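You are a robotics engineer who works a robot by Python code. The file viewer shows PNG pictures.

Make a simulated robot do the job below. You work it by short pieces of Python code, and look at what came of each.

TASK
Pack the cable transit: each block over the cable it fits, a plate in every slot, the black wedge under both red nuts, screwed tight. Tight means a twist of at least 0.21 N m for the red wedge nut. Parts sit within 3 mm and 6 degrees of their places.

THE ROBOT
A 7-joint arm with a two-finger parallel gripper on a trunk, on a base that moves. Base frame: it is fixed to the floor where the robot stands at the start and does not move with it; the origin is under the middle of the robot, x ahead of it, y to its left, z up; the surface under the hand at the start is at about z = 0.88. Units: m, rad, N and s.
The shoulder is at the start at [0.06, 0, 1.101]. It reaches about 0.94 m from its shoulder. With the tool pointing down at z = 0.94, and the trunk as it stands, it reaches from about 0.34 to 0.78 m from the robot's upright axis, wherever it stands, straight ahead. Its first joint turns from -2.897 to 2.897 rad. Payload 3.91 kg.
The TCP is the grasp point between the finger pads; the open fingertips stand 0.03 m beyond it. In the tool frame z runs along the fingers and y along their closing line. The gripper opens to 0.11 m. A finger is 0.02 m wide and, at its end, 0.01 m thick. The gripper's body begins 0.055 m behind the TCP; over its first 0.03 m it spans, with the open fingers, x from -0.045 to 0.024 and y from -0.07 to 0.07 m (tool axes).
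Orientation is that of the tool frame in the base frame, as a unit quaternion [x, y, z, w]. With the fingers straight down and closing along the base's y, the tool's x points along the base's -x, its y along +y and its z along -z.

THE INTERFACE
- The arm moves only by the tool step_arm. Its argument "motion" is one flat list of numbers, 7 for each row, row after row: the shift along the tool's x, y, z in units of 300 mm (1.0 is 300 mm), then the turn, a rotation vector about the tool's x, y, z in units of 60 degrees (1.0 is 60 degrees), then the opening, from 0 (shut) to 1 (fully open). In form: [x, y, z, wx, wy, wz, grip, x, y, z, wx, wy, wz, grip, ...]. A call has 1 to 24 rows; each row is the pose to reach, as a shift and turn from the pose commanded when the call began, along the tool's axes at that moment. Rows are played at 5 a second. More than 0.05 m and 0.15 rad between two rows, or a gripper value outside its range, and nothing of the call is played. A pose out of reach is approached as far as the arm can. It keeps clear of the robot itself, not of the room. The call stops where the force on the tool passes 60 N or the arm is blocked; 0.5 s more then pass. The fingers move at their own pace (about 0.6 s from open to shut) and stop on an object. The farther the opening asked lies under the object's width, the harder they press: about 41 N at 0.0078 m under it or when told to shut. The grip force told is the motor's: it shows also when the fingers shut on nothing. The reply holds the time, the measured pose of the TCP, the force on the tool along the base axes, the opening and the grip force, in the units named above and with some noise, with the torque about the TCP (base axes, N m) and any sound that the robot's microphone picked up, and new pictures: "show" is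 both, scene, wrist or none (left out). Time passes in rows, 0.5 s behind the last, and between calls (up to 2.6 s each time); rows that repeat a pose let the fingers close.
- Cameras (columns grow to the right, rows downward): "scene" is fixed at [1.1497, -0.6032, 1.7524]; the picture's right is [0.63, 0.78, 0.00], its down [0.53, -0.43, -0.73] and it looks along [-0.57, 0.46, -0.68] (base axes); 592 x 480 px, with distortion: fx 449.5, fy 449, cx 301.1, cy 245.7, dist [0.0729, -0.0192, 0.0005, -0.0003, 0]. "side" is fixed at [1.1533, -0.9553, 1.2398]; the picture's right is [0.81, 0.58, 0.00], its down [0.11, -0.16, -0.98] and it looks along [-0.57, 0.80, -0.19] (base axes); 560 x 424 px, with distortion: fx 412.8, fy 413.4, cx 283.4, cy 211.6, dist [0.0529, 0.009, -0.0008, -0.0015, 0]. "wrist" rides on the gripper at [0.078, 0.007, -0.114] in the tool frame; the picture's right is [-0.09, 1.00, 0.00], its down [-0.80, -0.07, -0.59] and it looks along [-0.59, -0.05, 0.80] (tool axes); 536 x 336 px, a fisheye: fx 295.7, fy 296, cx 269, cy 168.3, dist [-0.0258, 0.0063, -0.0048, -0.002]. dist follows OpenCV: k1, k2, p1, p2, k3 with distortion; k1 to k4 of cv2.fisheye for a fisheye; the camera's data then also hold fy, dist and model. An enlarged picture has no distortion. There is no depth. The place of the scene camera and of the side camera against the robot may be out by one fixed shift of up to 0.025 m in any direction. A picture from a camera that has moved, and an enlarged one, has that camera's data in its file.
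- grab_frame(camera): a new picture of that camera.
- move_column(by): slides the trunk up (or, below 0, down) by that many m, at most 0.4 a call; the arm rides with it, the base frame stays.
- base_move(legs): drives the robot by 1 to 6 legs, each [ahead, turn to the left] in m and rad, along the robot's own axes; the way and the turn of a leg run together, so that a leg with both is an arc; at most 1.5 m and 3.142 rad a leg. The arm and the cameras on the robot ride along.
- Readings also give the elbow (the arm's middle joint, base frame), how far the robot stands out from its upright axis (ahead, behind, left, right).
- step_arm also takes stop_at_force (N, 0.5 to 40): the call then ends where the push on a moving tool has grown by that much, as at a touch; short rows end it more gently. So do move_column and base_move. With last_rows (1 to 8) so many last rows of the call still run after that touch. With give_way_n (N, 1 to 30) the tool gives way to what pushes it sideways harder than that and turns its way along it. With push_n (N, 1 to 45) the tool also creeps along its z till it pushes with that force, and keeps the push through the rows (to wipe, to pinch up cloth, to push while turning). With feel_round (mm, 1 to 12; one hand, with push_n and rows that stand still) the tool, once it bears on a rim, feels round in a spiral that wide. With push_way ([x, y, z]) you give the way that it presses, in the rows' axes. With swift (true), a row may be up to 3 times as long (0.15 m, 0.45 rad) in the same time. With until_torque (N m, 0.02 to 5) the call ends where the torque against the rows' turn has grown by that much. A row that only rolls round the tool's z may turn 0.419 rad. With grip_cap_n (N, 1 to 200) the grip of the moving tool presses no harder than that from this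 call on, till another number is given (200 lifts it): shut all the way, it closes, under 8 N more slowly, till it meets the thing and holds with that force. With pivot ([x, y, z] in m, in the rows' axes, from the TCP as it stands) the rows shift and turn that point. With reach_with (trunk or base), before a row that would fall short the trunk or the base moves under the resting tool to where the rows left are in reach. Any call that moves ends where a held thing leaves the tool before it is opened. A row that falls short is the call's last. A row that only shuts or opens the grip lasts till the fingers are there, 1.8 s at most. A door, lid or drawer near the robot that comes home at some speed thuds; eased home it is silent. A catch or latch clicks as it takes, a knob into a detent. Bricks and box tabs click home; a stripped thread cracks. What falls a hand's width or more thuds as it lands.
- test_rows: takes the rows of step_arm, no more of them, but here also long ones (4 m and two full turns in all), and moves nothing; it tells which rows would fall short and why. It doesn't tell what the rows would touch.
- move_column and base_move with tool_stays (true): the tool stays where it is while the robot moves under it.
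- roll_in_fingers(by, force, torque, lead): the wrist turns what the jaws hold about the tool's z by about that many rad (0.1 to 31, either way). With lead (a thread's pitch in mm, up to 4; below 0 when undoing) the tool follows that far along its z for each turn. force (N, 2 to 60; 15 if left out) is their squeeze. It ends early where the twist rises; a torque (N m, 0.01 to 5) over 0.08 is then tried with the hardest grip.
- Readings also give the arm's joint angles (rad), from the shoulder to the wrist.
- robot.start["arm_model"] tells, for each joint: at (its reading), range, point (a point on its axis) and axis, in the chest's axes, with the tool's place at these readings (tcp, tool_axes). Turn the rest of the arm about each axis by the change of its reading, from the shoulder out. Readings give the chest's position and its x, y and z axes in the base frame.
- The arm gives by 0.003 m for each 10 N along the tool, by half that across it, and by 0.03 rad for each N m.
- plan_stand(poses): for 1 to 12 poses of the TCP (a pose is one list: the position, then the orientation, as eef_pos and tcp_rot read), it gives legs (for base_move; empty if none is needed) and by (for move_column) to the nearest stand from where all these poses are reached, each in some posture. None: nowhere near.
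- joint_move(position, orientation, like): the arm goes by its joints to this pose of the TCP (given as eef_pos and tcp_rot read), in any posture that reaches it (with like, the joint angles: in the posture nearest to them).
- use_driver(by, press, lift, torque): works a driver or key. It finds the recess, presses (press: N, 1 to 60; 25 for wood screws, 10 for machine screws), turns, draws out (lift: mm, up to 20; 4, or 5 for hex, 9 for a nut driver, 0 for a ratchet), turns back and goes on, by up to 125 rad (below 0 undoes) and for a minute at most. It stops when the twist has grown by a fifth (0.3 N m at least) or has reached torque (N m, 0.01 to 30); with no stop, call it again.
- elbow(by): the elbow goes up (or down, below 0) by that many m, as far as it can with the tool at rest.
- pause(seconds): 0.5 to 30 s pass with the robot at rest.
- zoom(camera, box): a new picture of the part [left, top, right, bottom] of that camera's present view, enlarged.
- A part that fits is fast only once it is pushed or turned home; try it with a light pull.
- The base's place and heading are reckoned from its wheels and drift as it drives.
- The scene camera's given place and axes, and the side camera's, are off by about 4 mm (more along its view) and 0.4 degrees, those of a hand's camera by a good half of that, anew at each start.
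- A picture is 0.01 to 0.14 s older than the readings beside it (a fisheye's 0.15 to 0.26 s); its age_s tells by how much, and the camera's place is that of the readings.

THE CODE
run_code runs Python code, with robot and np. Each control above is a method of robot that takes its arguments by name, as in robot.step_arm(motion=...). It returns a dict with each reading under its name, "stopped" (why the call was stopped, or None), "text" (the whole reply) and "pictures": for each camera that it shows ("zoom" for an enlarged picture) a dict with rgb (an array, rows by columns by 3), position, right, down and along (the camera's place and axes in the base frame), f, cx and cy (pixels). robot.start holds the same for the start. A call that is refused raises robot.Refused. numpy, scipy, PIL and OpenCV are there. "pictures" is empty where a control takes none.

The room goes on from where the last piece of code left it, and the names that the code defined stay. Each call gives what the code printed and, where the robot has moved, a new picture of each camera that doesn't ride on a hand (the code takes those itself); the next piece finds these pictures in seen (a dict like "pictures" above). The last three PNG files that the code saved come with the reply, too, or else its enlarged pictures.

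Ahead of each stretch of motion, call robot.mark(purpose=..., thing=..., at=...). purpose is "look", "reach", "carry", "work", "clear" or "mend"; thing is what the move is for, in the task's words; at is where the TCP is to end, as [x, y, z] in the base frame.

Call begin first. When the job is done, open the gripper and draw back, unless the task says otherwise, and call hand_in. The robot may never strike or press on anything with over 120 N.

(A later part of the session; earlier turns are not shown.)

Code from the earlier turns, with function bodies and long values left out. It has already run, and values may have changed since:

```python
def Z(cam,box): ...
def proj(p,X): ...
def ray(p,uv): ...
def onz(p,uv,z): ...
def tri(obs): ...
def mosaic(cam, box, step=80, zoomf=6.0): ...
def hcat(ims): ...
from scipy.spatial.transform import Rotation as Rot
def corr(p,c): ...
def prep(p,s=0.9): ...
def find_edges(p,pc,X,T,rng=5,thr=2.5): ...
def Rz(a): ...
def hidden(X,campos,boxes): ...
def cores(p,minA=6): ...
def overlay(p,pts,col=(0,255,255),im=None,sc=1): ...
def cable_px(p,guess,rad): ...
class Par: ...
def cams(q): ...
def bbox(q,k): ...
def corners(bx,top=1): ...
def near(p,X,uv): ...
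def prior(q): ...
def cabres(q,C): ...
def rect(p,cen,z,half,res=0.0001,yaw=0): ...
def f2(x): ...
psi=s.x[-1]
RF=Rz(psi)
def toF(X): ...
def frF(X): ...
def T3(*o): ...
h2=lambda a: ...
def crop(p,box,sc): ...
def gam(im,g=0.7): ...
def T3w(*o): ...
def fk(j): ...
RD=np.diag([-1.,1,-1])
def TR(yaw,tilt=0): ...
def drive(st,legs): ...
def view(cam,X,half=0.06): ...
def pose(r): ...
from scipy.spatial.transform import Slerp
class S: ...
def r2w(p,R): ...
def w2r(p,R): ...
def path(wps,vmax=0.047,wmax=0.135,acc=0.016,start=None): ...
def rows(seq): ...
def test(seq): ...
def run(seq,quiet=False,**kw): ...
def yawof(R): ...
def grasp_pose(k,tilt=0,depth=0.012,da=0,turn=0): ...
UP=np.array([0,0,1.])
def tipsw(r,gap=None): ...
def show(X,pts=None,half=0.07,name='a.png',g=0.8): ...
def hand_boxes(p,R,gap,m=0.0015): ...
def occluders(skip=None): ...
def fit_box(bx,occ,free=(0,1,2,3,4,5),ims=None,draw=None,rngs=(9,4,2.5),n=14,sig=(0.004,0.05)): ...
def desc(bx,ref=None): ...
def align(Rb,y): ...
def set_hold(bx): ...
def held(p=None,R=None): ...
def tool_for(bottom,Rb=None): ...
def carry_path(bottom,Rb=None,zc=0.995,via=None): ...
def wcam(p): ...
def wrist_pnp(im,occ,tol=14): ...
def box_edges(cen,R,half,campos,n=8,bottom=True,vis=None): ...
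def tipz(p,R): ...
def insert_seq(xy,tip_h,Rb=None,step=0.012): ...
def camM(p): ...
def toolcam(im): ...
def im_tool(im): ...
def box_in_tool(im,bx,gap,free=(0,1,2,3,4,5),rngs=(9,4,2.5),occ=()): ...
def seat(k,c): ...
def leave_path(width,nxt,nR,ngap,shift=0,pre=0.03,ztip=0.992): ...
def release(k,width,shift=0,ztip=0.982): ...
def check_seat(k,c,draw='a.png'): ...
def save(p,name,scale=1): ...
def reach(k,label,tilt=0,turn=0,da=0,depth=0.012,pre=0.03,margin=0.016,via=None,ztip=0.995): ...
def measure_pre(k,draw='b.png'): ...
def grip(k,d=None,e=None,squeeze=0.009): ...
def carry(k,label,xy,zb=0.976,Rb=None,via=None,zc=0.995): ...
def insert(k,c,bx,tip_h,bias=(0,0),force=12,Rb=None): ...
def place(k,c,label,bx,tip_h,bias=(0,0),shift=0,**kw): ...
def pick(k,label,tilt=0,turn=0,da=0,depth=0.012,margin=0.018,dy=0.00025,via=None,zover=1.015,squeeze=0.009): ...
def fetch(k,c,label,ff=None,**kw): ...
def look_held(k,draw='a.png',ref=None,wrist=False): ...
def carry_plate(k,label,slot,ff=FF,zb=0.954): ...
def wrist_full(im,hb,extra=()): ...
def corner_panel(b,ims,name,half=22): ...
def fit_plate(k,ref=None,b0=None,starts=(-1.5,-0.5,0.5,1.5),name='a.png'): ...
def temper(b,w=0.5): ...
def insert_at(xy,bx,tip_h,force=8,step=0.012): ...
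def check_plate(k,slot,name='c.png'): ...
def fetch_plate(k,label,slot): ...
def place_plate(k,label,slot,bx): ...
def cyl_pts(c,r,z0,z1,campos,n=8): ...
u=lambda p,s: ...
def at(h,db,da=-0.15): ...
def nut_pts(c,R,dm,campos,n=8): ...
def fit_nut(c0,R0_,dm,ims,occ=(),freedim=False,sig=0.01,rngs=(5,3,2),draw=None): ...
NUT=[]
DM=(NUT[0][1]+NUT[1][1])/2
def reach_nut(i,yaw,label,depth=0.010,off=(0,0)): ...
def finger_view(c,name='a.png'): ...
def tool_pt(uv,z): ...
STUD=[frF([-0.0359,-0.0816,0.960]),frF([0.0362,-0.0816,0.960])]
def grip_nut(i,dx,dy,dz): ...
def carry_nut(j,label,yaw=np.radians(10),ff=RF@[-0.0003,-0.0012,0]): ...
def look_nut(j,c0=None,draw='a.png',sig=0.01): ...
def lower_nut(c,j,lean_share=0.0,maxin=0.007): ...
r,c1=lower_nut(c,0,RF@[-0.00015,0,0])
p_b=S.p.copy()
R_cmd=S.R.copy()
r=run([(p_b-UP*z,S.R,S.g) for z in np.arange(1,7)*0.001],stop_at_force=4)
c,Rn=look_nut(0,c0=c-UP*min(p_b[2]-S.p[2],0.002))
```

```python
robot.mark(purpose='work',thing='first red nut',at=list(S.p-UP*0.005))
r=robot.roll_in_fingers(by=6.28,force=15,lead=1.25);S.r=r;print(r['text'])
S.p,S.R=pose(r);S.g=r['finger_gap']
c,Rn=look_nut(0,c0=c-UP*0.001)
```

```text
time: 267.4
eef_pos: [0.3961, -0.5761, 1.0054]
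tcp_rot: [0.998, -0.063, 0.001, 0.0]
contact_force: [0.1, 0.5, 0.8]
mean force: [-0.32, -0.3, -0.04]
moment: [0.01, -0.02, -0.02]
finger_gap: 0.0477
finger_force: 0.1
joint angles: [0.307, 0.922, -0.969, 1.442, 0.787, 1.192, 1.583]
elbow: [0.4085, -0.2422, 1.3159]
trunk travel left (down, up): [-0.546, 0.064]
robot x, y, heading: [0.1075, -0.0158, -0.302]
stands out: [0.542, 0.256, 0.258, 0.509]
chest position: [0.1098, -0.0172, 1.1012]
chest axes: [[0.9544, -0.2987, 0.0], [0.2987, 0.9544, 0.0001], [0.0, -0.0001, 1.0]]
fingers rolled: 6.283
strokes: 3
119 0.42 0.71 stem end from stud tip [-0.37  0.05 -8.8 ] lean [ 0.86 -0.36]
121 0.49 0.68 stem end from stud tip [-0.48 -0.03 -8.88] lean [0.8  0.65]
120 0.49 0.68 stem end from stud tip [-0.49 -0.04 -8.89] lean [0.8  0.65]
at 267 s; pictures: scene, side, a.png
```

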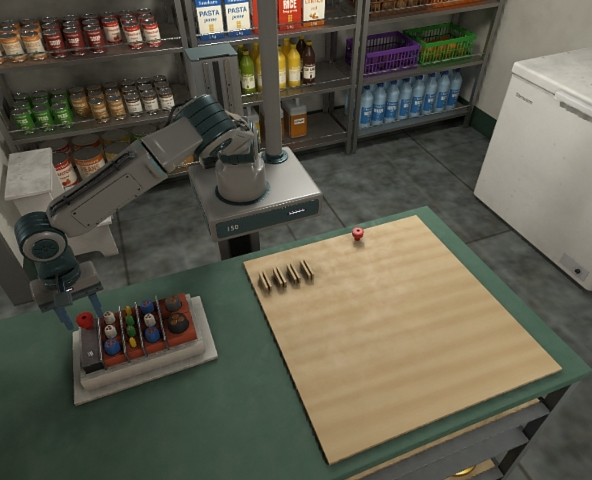

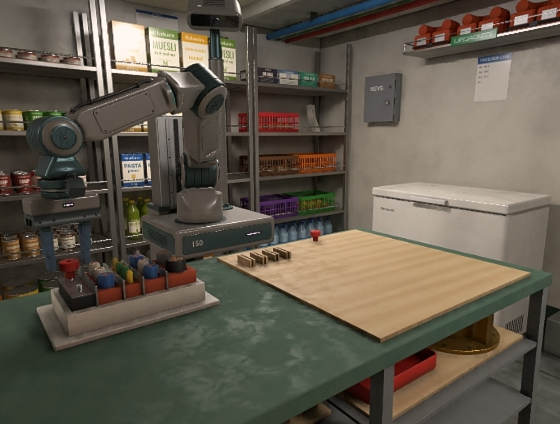

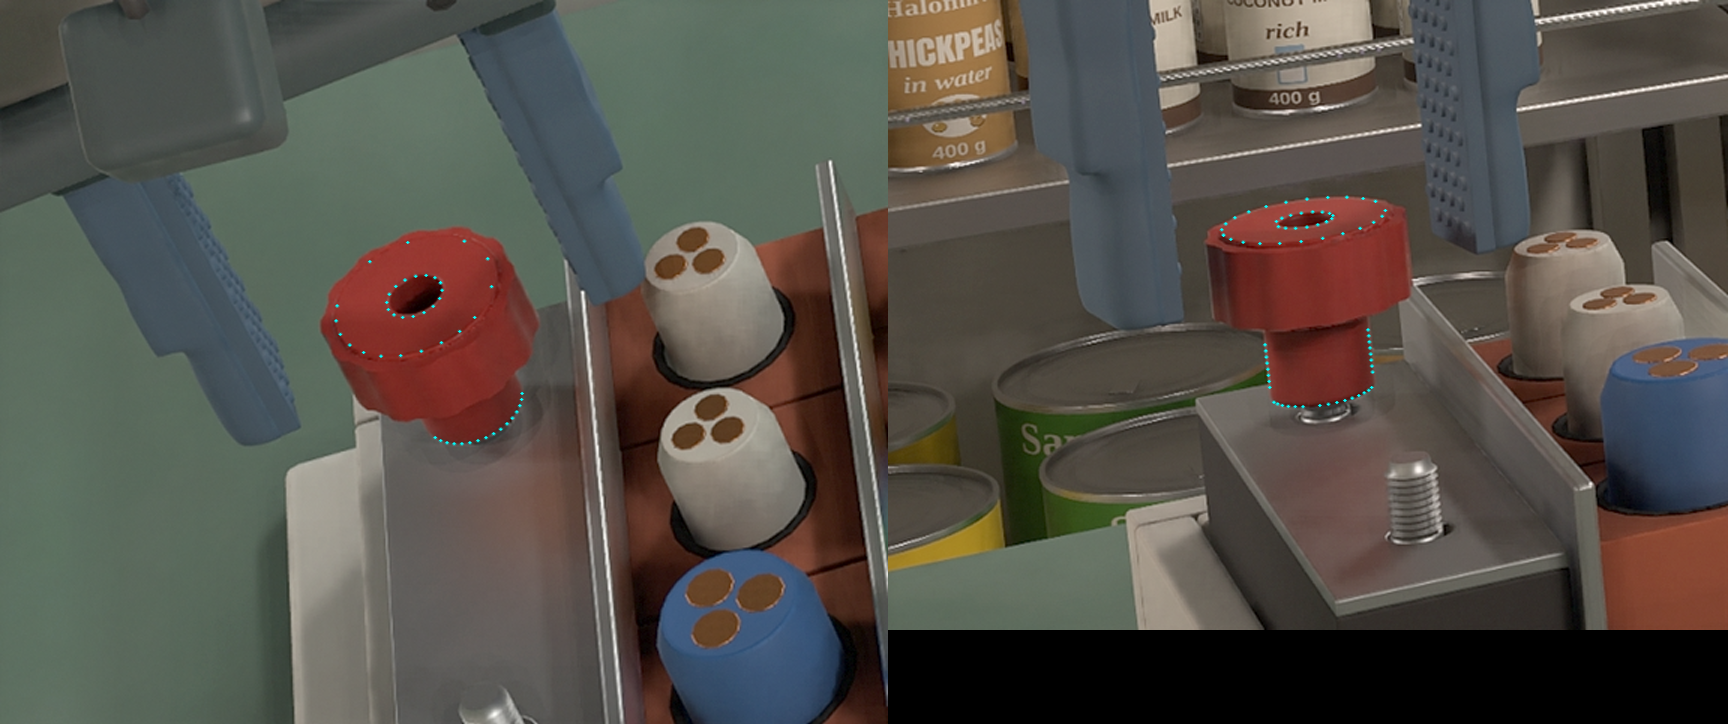

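```python
r=robot.roll_in_fingers(by=24,force=15,torque=0.30,lead=1.2);S.r=r;print(r['text'])
S.p,S.R=pose(r);S.g=r['finger_gap']
c,Rn=look_nut(0,c0=STUD[0]-UP*0.0124)
```

```text
time: 327.6
eef_pos: [0.3963, -0.5767, 1.0011]
tcp_rot: [0.777, -0.63, 0.004, 0.0]
contact_force: [-1.3, -0.7, 0.2]
mean force: [-0.09, 0.39, 0.01]
moment: [-0.01, -0.03, 0.02]
finger_gap: 0.0477
finger_force: 0.1
joint angles: [0.319, 0.913, -0.939, 1.45, 0.773, 1.166, 2.824]
elbow: [0.4053, -0.2413, 1.3149]
trunk travel left (down, up): [-0.547, 0.063]
robot x, y, heading: [0.1075, -0.0158, -0.302]
stands out: [0.501, 0.256, 0.258, 0.546]
chest position: [0.1098, -0.0172, 1.1012]
chest axes: [[0.9543, -0.2988, -0.0001], [0.2988, 0.9543, 0.0001], [0.0, -0.0001, 1.0]]
fingers rolled: 16.93
strokes: 6
63 0.24 0.83 stem end from stud tip [  1.36  -0.24 -11.66] lean [0.65 0.53]
64 0.2 0.78 stem end from stud tip [  1.86  -0.31 -11.5 ] lean [0.76 0.45]
63 0.3 0.79 stem end from stud tip [  0.69  -0.12 -11.87] lean [0.62 0.45]
at 328 s; pictures: scene, side, a.png
```

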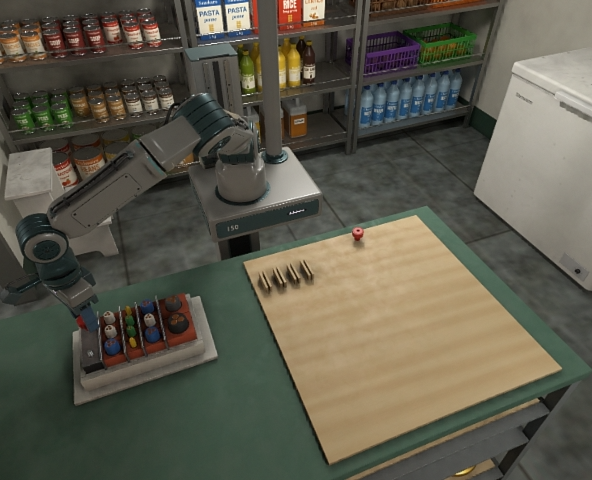

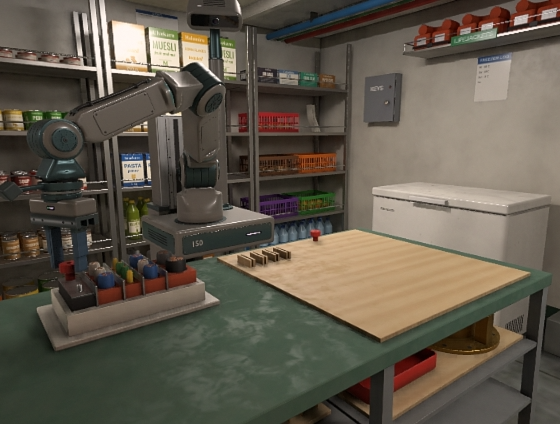

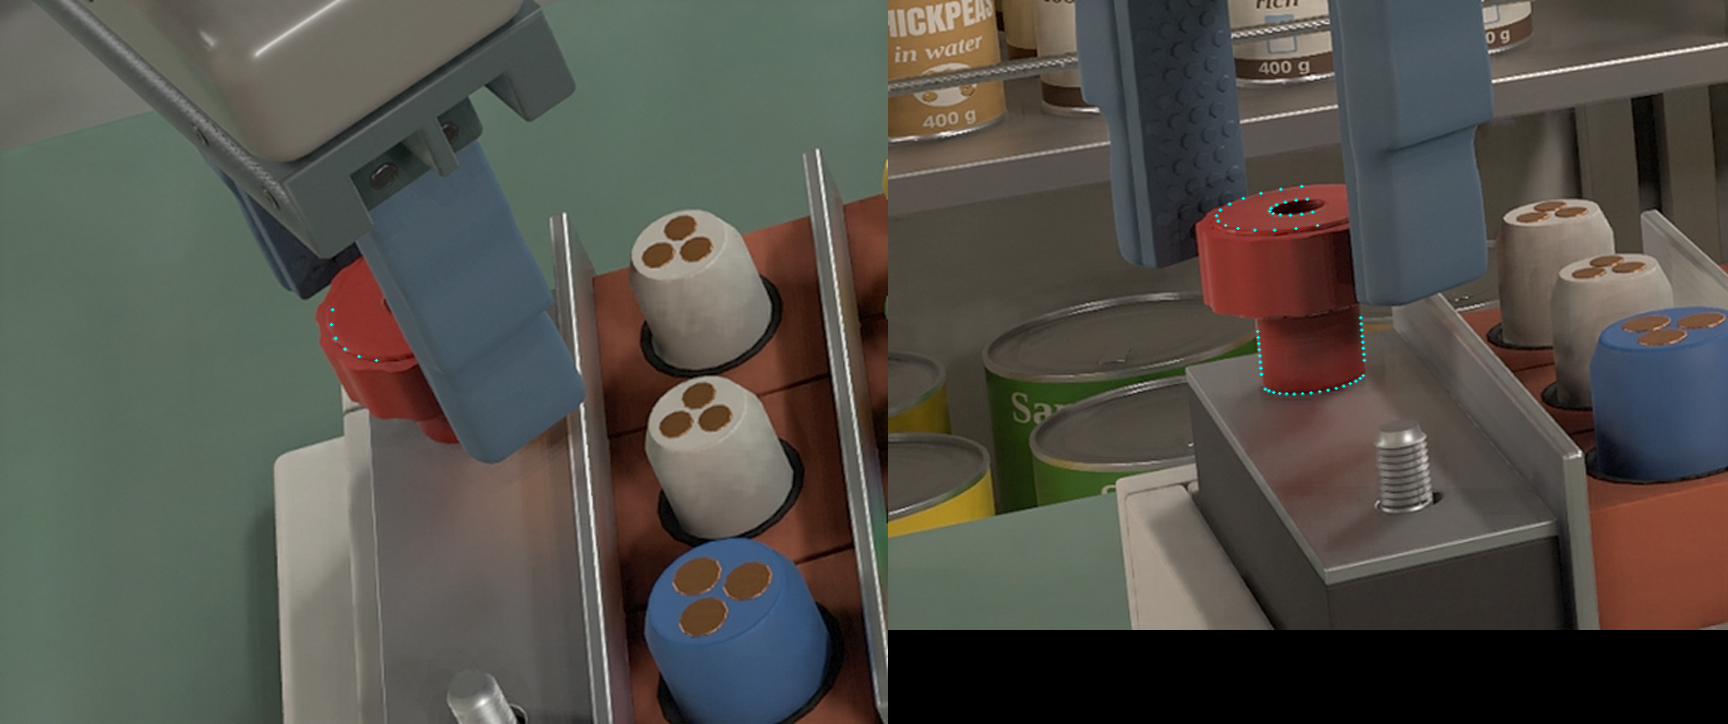

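```python
print(r['stopped'],[k for k in r.keys()])
r=robot.roll_in_fingers(by=8,force=15,torque=0.30,lead=1.2);S.r=r;print(r['text'],r['stopped'])
S.p,S.R=pose(r);S.g=r['finger_gap']
c,Rn=look_nut(0,c0=STUD[0]-UP*0.0124)
```

```text
None ['stopped', 'text', 'time', 'eef_pos', 'tcp_rot', 'contact_force', 'mean force', 'moment', 'finger_gap', 'finger_force', 'joint angles', 'elbow', 'trunk travel left (down, up)', 'robot x, y, heading', 'stands out', 'chest position', 'chest axes', 'fingers rolled', 'strokes', 'pictures']
time: 366.0
eef_pos: [0.3937, -0.5759, 1.0038]
tcp_rot: [0.992, -0.123, 0.004, 0.005]
contact_force: [-0.1, 0.8, 0.2]
mean force: [0.22, -0.14, 0.05]
moment: [0.0, 0.0, 0.01]
finger_gap: 0.1069
finger_force: 0.1
joint angles: [0.44, 0.801, -0.689, 1.461, 0.555, 1.065, 1.836]
elbow: [0.3627, -0.2523, 1.3461]
trunk travel left (down, up): [-0.547, 0.063]
robot x, y, heading: [0.1073, -0.0157, -0.304]
stands out: [0.542, 0.256, 0.258, 0.517]
chest position: [0.1097, -0.0171, 1.1012]
chest axes: [[0.9535, -0.3013, -0.0001], [0.3013, 0.9535, 0.0001], [0.0, -0.0001, 1.0]]
fingers rolled: 2.461
strokes: 3
stopped: the twist at the wrist rose to the torque asked for the twist at the wrist rose to the torque asked for
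114 0.34 0.75 stem end from stud tip [  0.08   0.08 -12.37] lean [ 0.53 -0.36]
114 0.34 0.75 stem end from stud tip [  0.08   0.08 -12.38] lean [ 0.52 -0.36]
120 0.37 0.71 stem end from stud tip [ -0.06   0.   -12.4 ] lean [1.35 0.7 ]
at 366 s; pictures: scene, side, a.png
```

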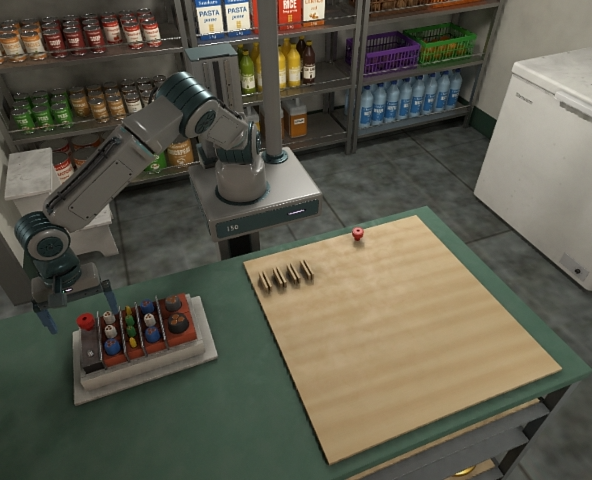

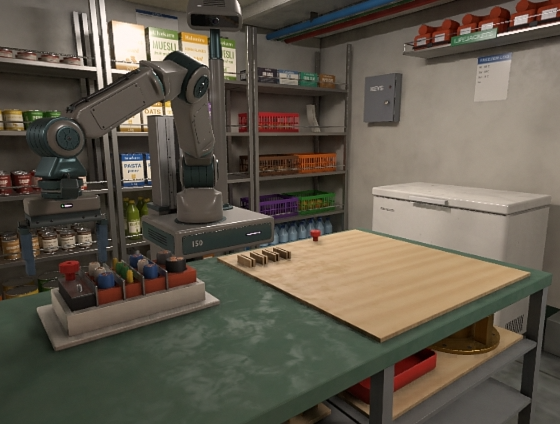

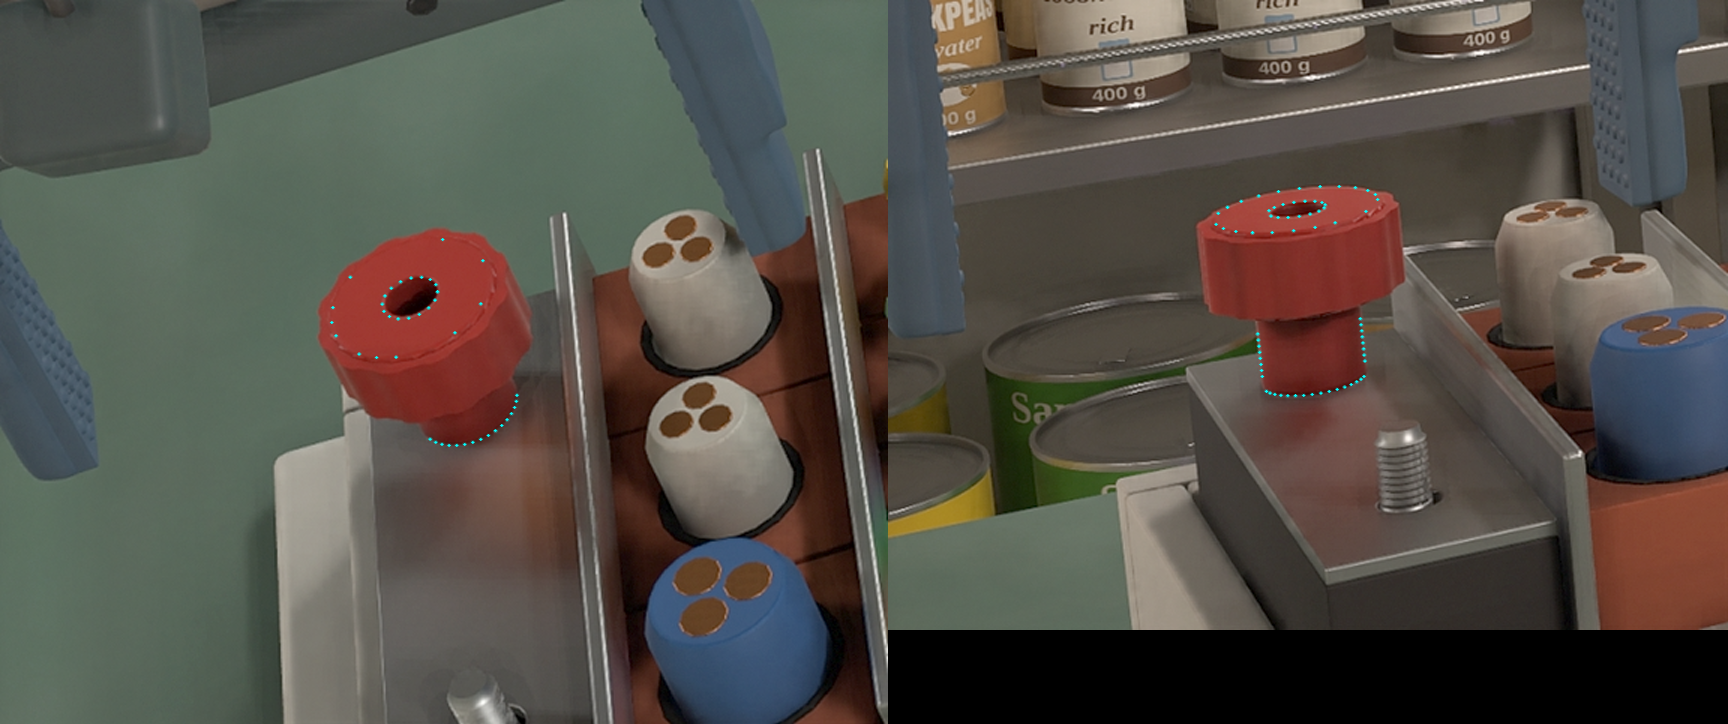

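```python
wv=Z('wrist',[190,40,350,200]);pa,Ra=pose(r);pb,Rb_=im_tool(wv);S.p=(pa+pb)/2;S.R=Rot.from_matrix([Ra,Rb_]).mean().as_matrix();S.g=0.107
print('tool z axis',S.R[:,2]@RF,'yaw',np.degrees(yawof(S.R@RD)))
p_start,R_start=S.p.copy(),S.R.copy()
robot.mark(purpose='clear',thing='first red nut',at=list(S.p+UP*0.03))
r=run(path([(S.p+UP*0.03,S.R,0.09,0)],acc=0.012))
yaw=np.radians(-90);R=TR(yaw);c=NUT[0][0];gp=np.r_[c[:2],0.8865+DM[1]-0.008+0.03];a,b=w2r(gp+UP*0.03,R)
seq=path([(S.p+(a-S.p)*[0.12,0.12,0]+UP*0.01,Slerp([0,1],Rot.from_matrix([S.R,b]))(0.1).as_matrix(),0.08,0.04),(frF([-0.07,0.36,1.035]),Slerp([0,1],Rot.from_matrix([S.R,b]))(0.65).as_matrix(),0.055,0.15),(a+UP*0.04,b,0.048,0.05),(a,b,0.048,0)])
tx=robot.test_rows(motion=rows(seq[:24]))['text'];print(len(seq),tx);assert 'every row is in reach' in tx
robot.mark(purpose='reach',thing='second red nut',at=list(a-UP*0.03));r=run(seq)
wv=Z('wrist',[190,40,350,200]);pb,Rb_=im_tool(wv);print((pb-S.p)@RF*1000,Rot.from_matrix(Rb_@S.R.T).as_rotvec()@RF*1000)
save(gam(wv['rgb']),'b.png',1.6);finger_view(c+UP*0.02)
```

```text
tool z axis [ 0.0105 -0.0082 -0.9999] yaw 165.88855477117636
t 367.0 err mm [ 3.  -0.9  0.8] mrad [-0.2  0.8 -0.4] F [-0.8  0.4  0.3] gap 0.0895 0.1 elbow z 1.3551 j [0.431, 0.766, -0.709, 1.431, 0.529, 1.126, 1.855]
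19 every row is in reach
t 371.2 err mm [ 0.3 -1.  -0.4] mrad [ 1.8 -0.9  2.8] F [ 0.1  0.  -0.1] gap 0.0486 0.1 elbow z 1.4506 j [-0.806, 0.318, -0.091, 2.255, 0.052, 0.569, 1.936]
[-1.7949 -1.8417  0.0516] [-0.2128 -2.2084  2.1484]
side mm per px 0.17
scene mm per px 0.134
at 371 s; pictures: scene, side, b.png, a.png
```

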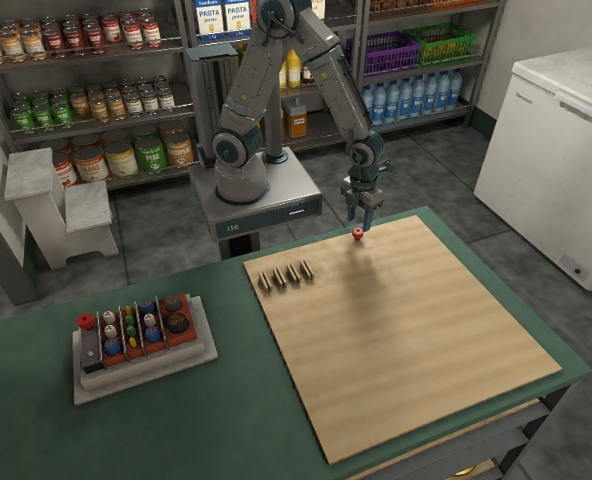

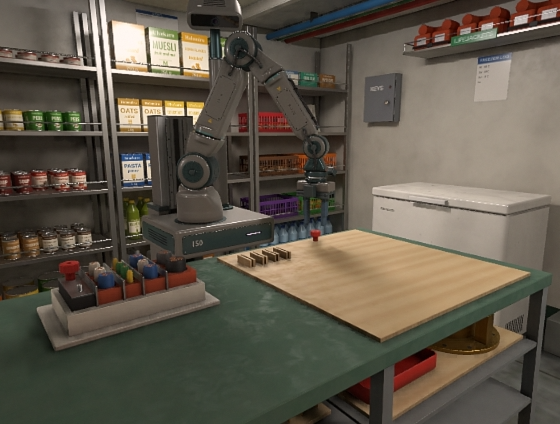

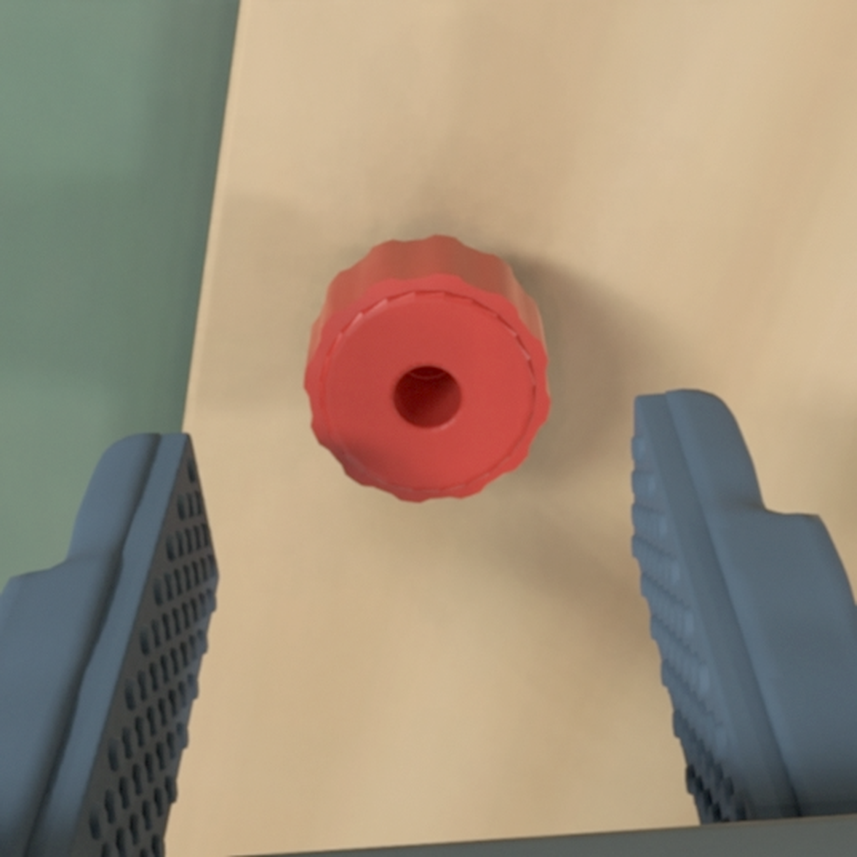

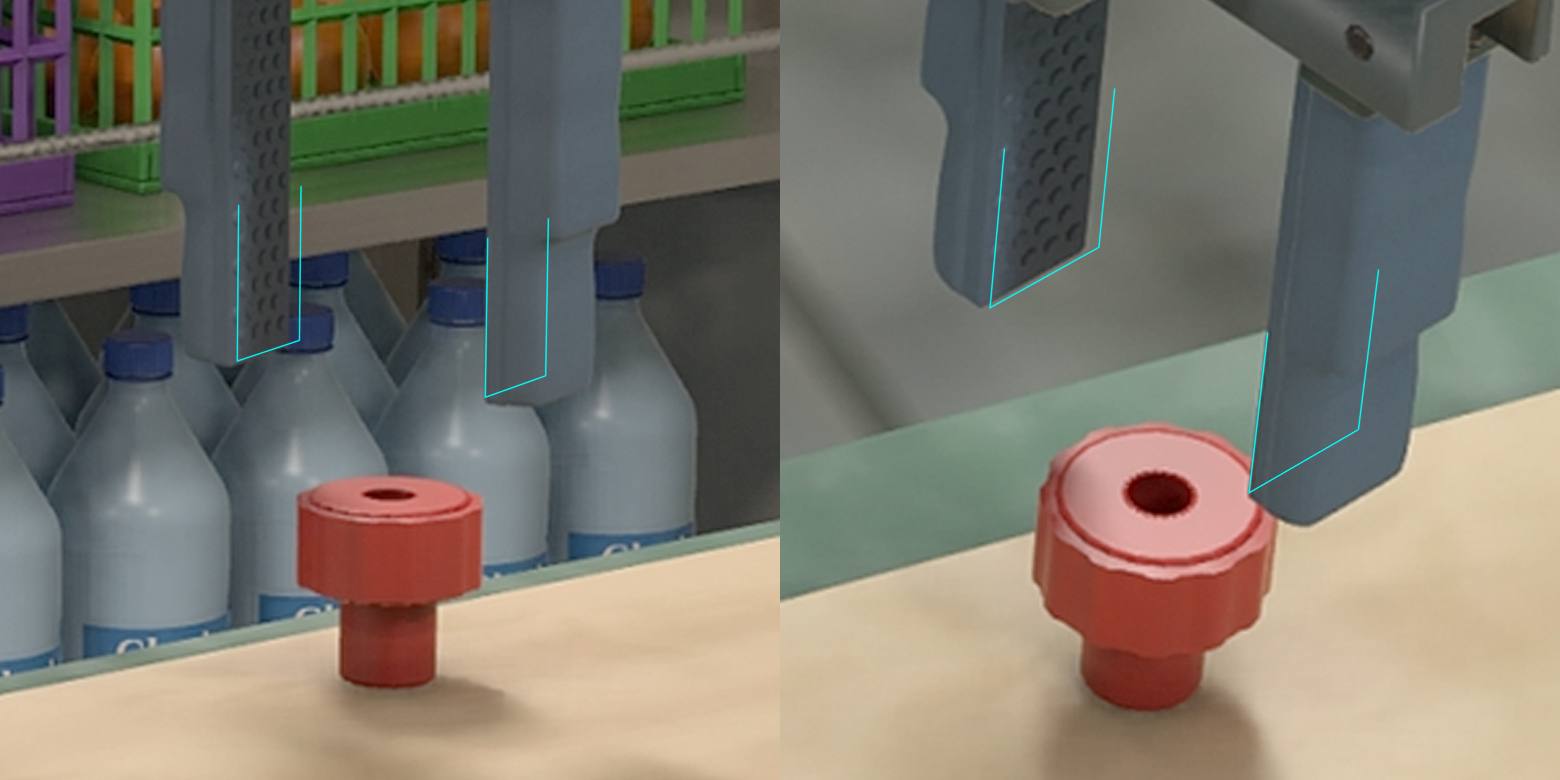

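```python
tc=toolcam(wv);nt=tool_pt((427,397),0.0325+0.021);off=nt[:2]-[-0.00125,-0.00045];print(nt*1000,off*1000);assert np.linalg.norm(off)<0.003
a=S.p+S.R@[off[0],off[1],0.0295]
r=run(path([(a,S.R,S.g,0)],acc=0.01)+[(a,S.R,0.0225)]);assert r['finger_force']>20 and 0.028<r['finger_gap']<0.034
S.hold=(np.array([0,0,0.03-0.0075+DM[1]/2]),RD.T.copy(),np.array([0.016,0.016,DM[1]/2]))
wv=Z('wrist',[190,40,350,200]);save(gam(wv['rgb']),'c.png',1.6)
r=carry_nut(1,'second red nut',ff=RF@[-0.0003,-0.0010,0])
c,Rn=look_nut(1)
save(gam(Z('wrist',[190,40,350,200])['rgb']),'b.png',1.6)
```

```text
[ 0.8699  0.8817 53.5   ] [2.1199 1.3317]
t 372.7 err mm [-0.4 -0.7  1. ] mrad [0.  0.  2.8] F [ 0.3 -0.  -0.4] gap 0.0309 33.5 elbow z 1.4381 j [-0.801, 0.391, -0.082, 2.264, 0.068, 0.487, 1.927]
21
t 377.3 err mm [ 3.  -1.6 -0.5] mrad [ 3.9  0.9 -0.5] F [-0.1 -0.3 -0.6] gap 0.0309 33.8 elbow z 1.3286 j [0.613, 0.843, -0.307, 1.155, 0.248, 1.182, -1.093]
58 0.87 0.48 stem end from stud tip [-2.62  0.5   3.21] lean [-0.17  1.51]
42 0.61 0.62 stem end from stud tip [-1.92  0.23  5.6 ] lean [-2.38  0.35]
50 0.77 0.52 stem end from stud tip [-0.34 -1.79  4.87] lean [2.47 3.02]
at 377 s; pictures: scene, side, c.png, a.png, b.png
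```

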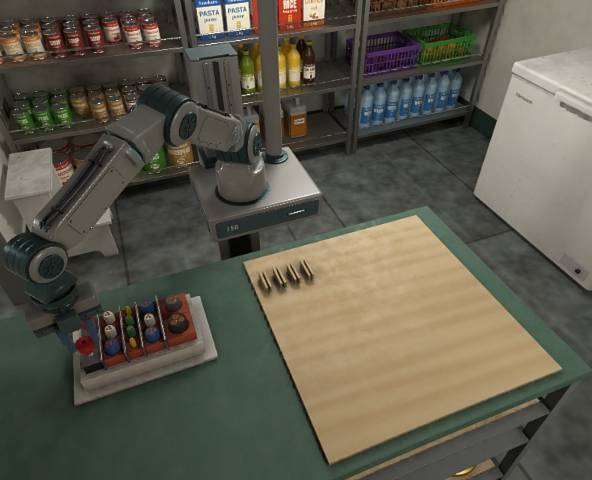

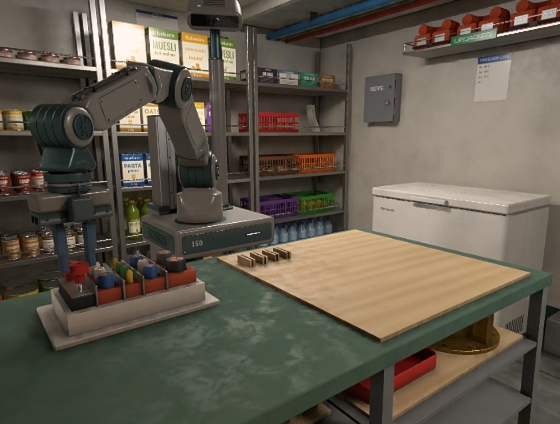

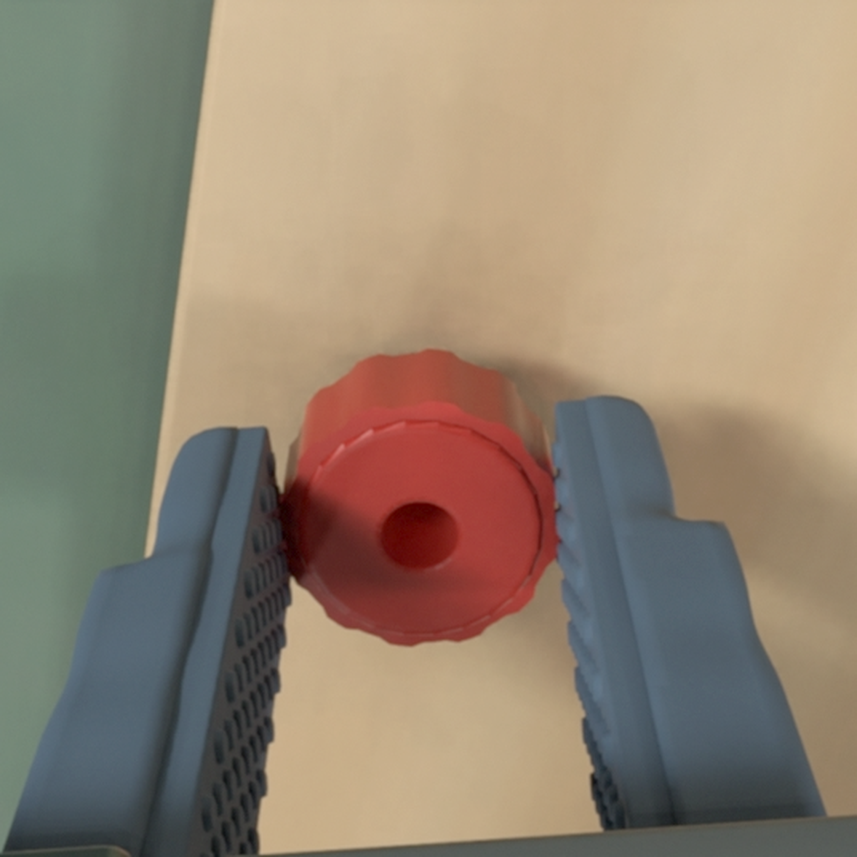

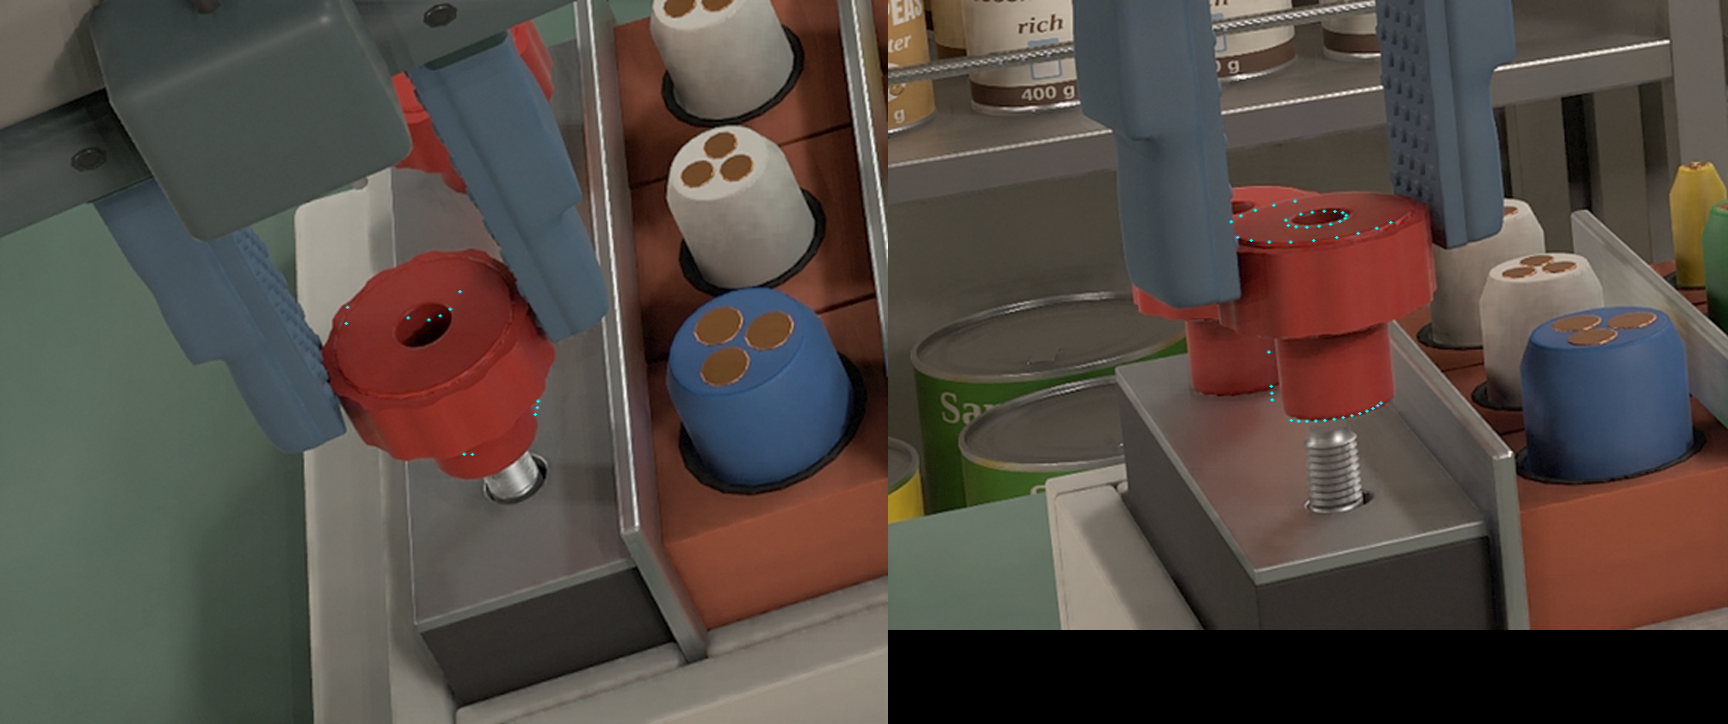

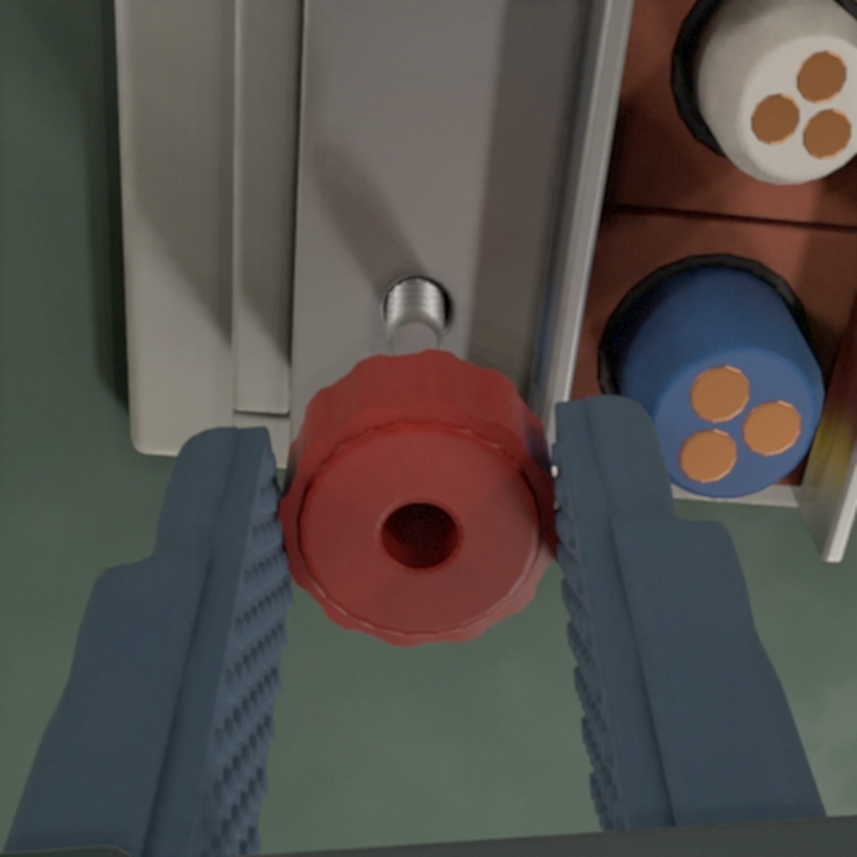

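```python
b=held();c0=b[0]-b[1][:,2]*b[2][2];ims=[view(cam,c0+UP*0.012,0.03) for cam in('scene','side')]
X,res=tri([(ims[0],u((423,325),1.5)),(ims[1],u((434,217),1.5))]);print((X-UP*DM[1]-STUD[1])@RF*1000,res)
c,Rn=look_nut(1,c0=X-UP*DM[1])
pb,Rb_=im_tool(Z('wrist',[190,40,350,200]));print((pb-S.p)@RF*1000,Rot.from_matrix(Rb_@S.R.T).as_rotvec()@RF*1000)
```

```text
[5.1052 1.1849 5.5268] [np.float64(0.00017837384109574647), np.float64(0.00017837384109562718)]
117 0.41 0.65 stem end from stud tip [4.98 1.06 5.77] lean [ 0.88 -0.12]
117 0.4 0.65 stem end from stud tip [4.98 1.06 5.77] lean [ 0.86 -0.17]
118 0.42 0.64 stem end from stud tip [4.97 1.06 5.77] lean [ 0.88 -0.13]
[2.1991 0.6644 0.5798] [ 2.7894  0.4717 -1.5598]
at 377 s; pictures: a.png
```

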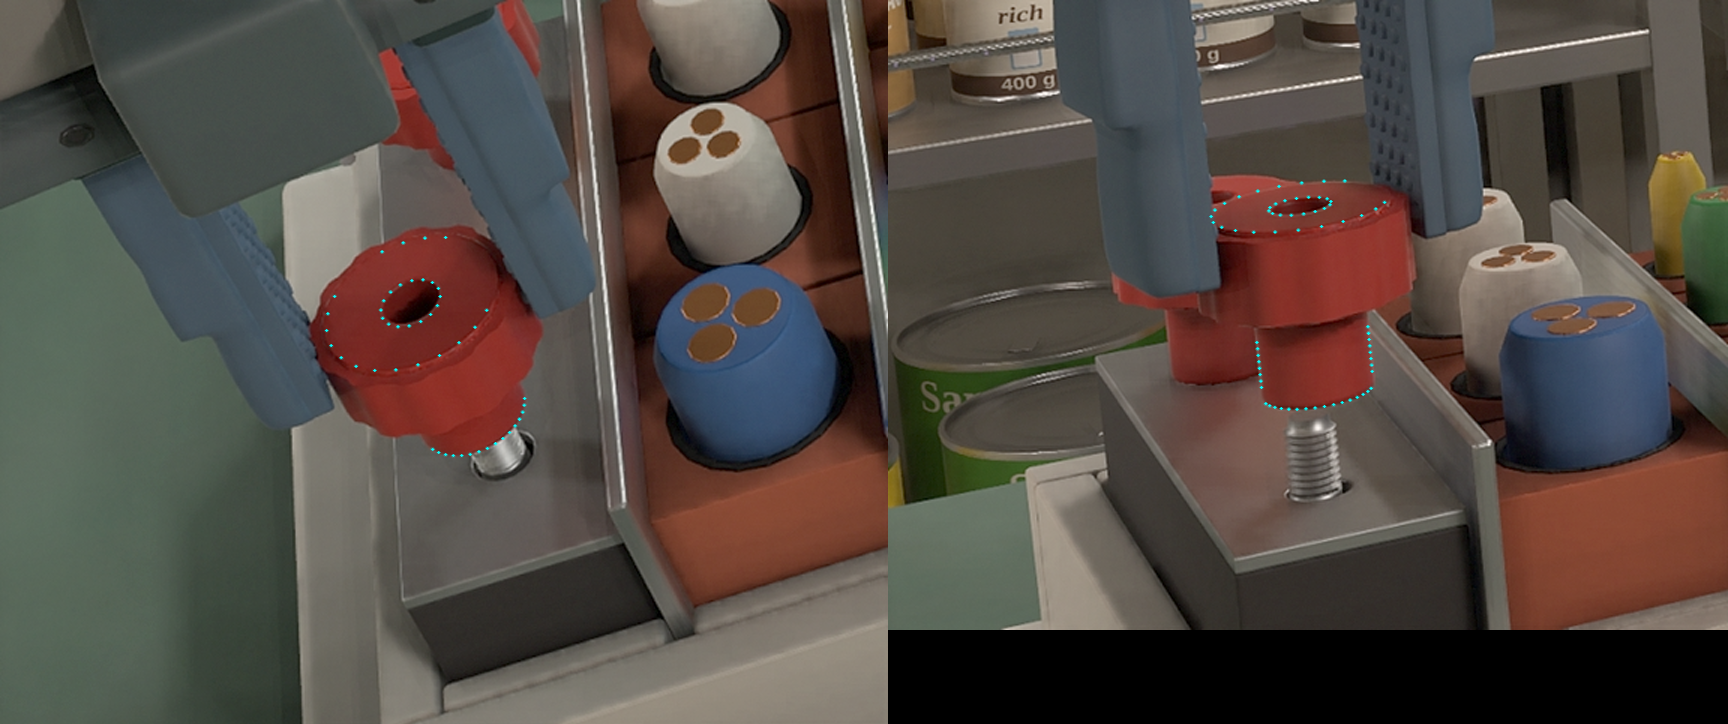

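```python
d=STUD[1]-c+RF@[-0.0001,0,0];d[2]=0;a=S.p+d;h=c[2]-STUD[1][2];R_cmd=S.R.copy();p_b=S.p.copy()
zs=[0.001,0.003,0.005,0.007,0.009,0.011]+list(h+np.array([0.0065,0.0075,0.0085,0.0095,0.0105]))
robot.mark(purpose='carry',thing='second red nut',at=list(a-UP*(h+0.0076)))
r=run([(a-UP*z,S.R,S.g) for z in zs],stop_at_force=4)
g_cmd=0.0225
c2,Rn=look_nut(1,c0=STUD[1]-UP*0.0076)
if r['stopped']: S.p=a-UP*(c[2]-c2[2]);S.R=R_cmd;S.g=g_cmd
print((pose(r)[0]-S.p)@RF*1000)
seq=[(S.p-UP*0.00125*t/(2*np.pi),S.R@Rz(t),S.g) for t in np.arange(1,11)*0.4]
try: print(robot.test_rows(motion=rows(seq))['text'])
except Exception as e: print(e)
```

```text
STOPPED time: 380.0
eef_pos: [0.4636, -0.599, 1.0087]
tcp_rot: [0.065, 0.998, 0.001, -0.001]
contact_force: [0.2, 0.4, 1.3]
moment: [0.0, 0.02, 0.02]
finger_gap: 0.0309
finger_force: 33.8
joint angles: [0.618, 0.846, -0.302, 1.187, 0.25, 1.145, -1.103]
elbow: [0.342, -0.2897, 1.3254]
joints allow a turn about the tool's z of: [4.538, -2.443]
trunk travel left (down, up): [-0.547, 0.063]
robot x, y, heading: [0.1073, -0.0157, -0.304]
stands out: [0.568, 0.256, 0.258, 0.508]
chest position: [0.1097, -0.0171, 1.101]
chest axes: [[0.9536, -0.3012, -0.0001], [0.3012, 0.9536, 0.0001], [0.0, -0.0001, 1.0]]
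stopped in row 11: the force on the tool changed by as much as was asked; the commanded pose now lies on the row's line, as far along as the tool got
118 0.31 0.76 stem end from stud tip [-0.37  0.1  -7.42] lean [0.79 0.23]
118 0.31 0.76 stem end from stud tip [-0.37  0.1  -7.42] lean [0.79 0.24]
117 0.33 0.75 stem end from stud tip [-0.37  0.1  -7.43] lean [0.78 0.26]
[ 2.3139 -0.9595 -0.2876]
would fall short: row 8, 9 (row 8: joint 7 at its end (1 is at the shoulder); short by 0.0 m and 0.401 rad; another posture of the arm reaches the last pose; with reach_with the robot looks for a place from which the rows are in reach)
at 380 s; pictures: scene, side, a.png
```

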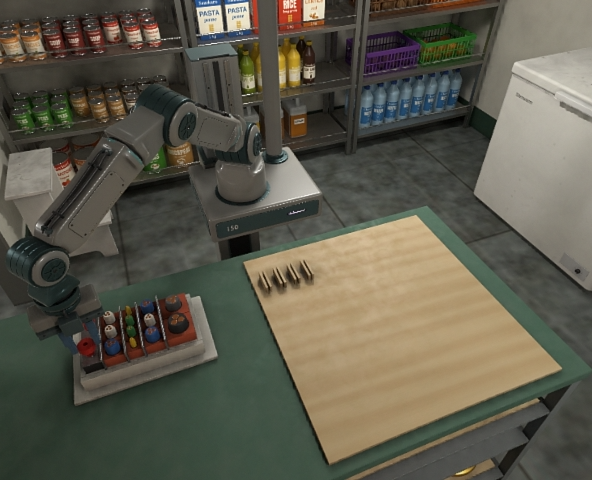

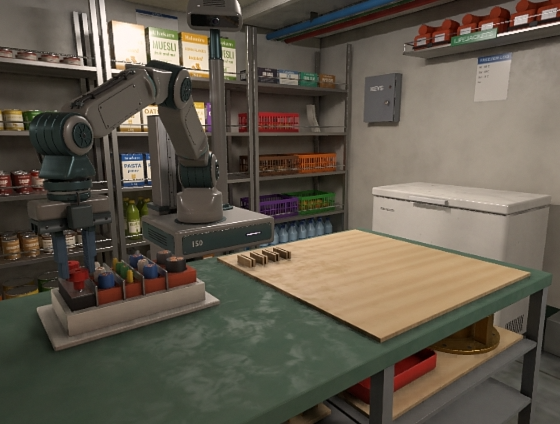

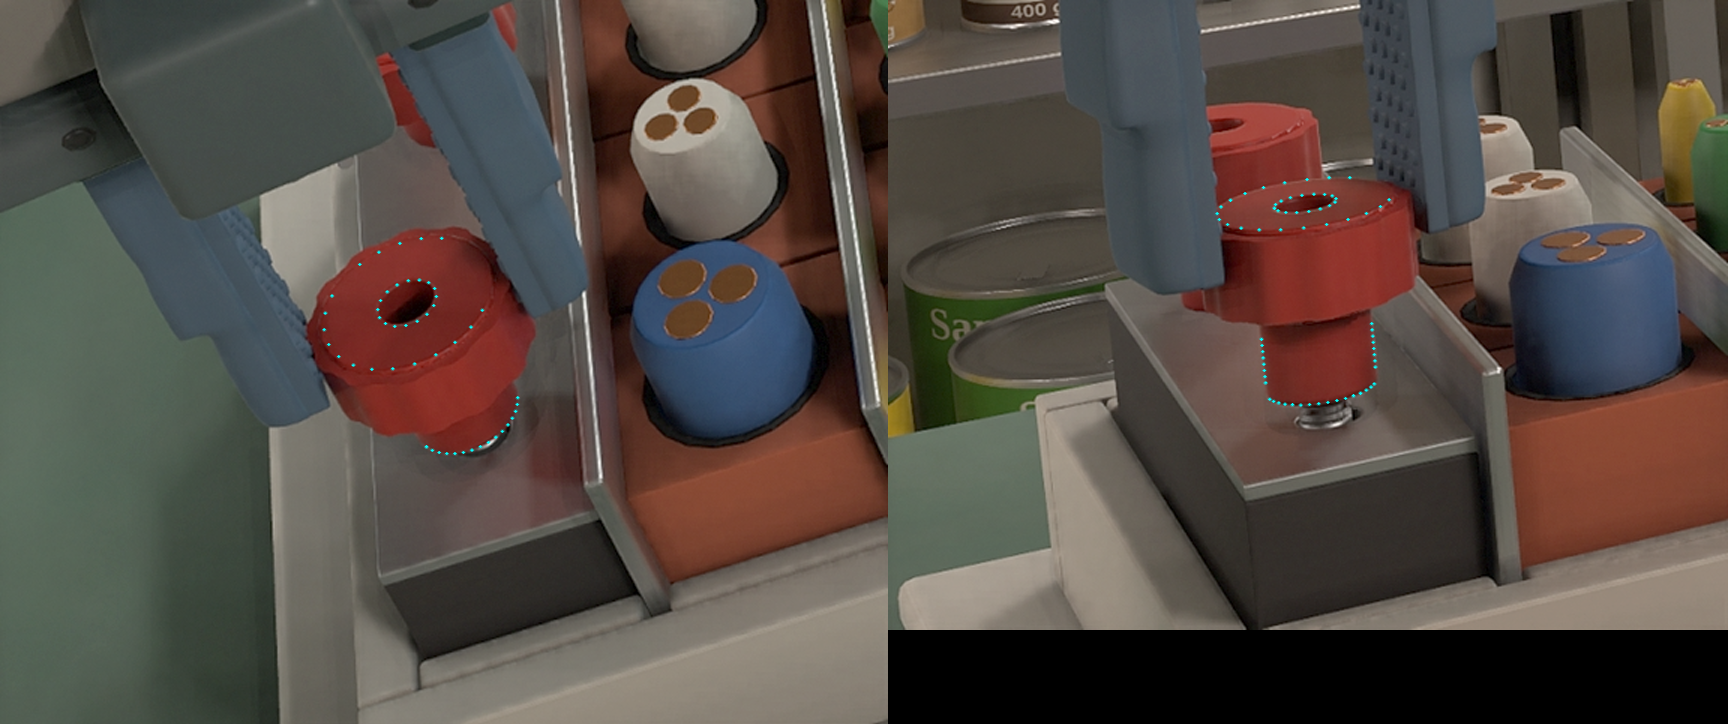

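```python
def roll_rows(th,gap,lead=0.00125,step=0.38):
    n=int(np.ceil(abs(th)/step))+1;w=np.ones(n);w[0]=w[-1]=0.5;t=np.cumsum(w)/w.sum()*th
    return [[0,0,lead*x/(2*np.pi)/0.3,0,0,x/(np.pi/3),gap/0.11] for x in t]
def flat(R): return [float(v) for r_ in R for v in r_]
def brief(r): print('t',r['time'],'stop',r['stopped'],'F',r['contact_force'],'M',r['moment'],'gap',r['finger_gap'],r['finger_force'],'j7',r['joint angles'][6],'pos',r['eef_pos'])
def do_roll(R,**kw):
    r=robot.step_arm(motion=flat(R),**kw);S.r=r;brief(r)
    if not r['stopped']:
        S.p=S.p+S.R@np.array(R[-1][:3])*0.3;S.R=S.R@Rz(R[-1][5]*np.pi/3);S.g=R[-1][6]*0.11
    return r
R1=roll_rows(3.55,0.0225);print(robot.test_rows(motion=flat(R1))['text'])
robot.mark(purpose='work',thing='second red nut',at=list(S.p-UP*0.005))
r=do_roll(R1,until_torque=0.12)
c2,Rn=look_nut(1,c0=STUD[1]-UP*0.008)
```

```text
every row is in reach
t 382.6 stop None F [5.2, -2.9, -1.2] M [-0.14, -0.16, 0.01] gap 0.0309 33.7 j7 2.147 pos [0.4662, -0.5997, 1.0085]
109 0.4 0.75 stem end from stud tip [-0.48  0.18 -8.17] lean [ 0.22 -0.62]
109 0.4 0.75 stem end from stud tip [-0.48  0.18 -8.17] lean [ 0.21 -0.61]
109 0.38 0.75 stem end from stud tip [-0.48  0.18 -8.17] lean [ 0.2  -0.61]
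at 383 s; pictures: scene, side, a.png
```

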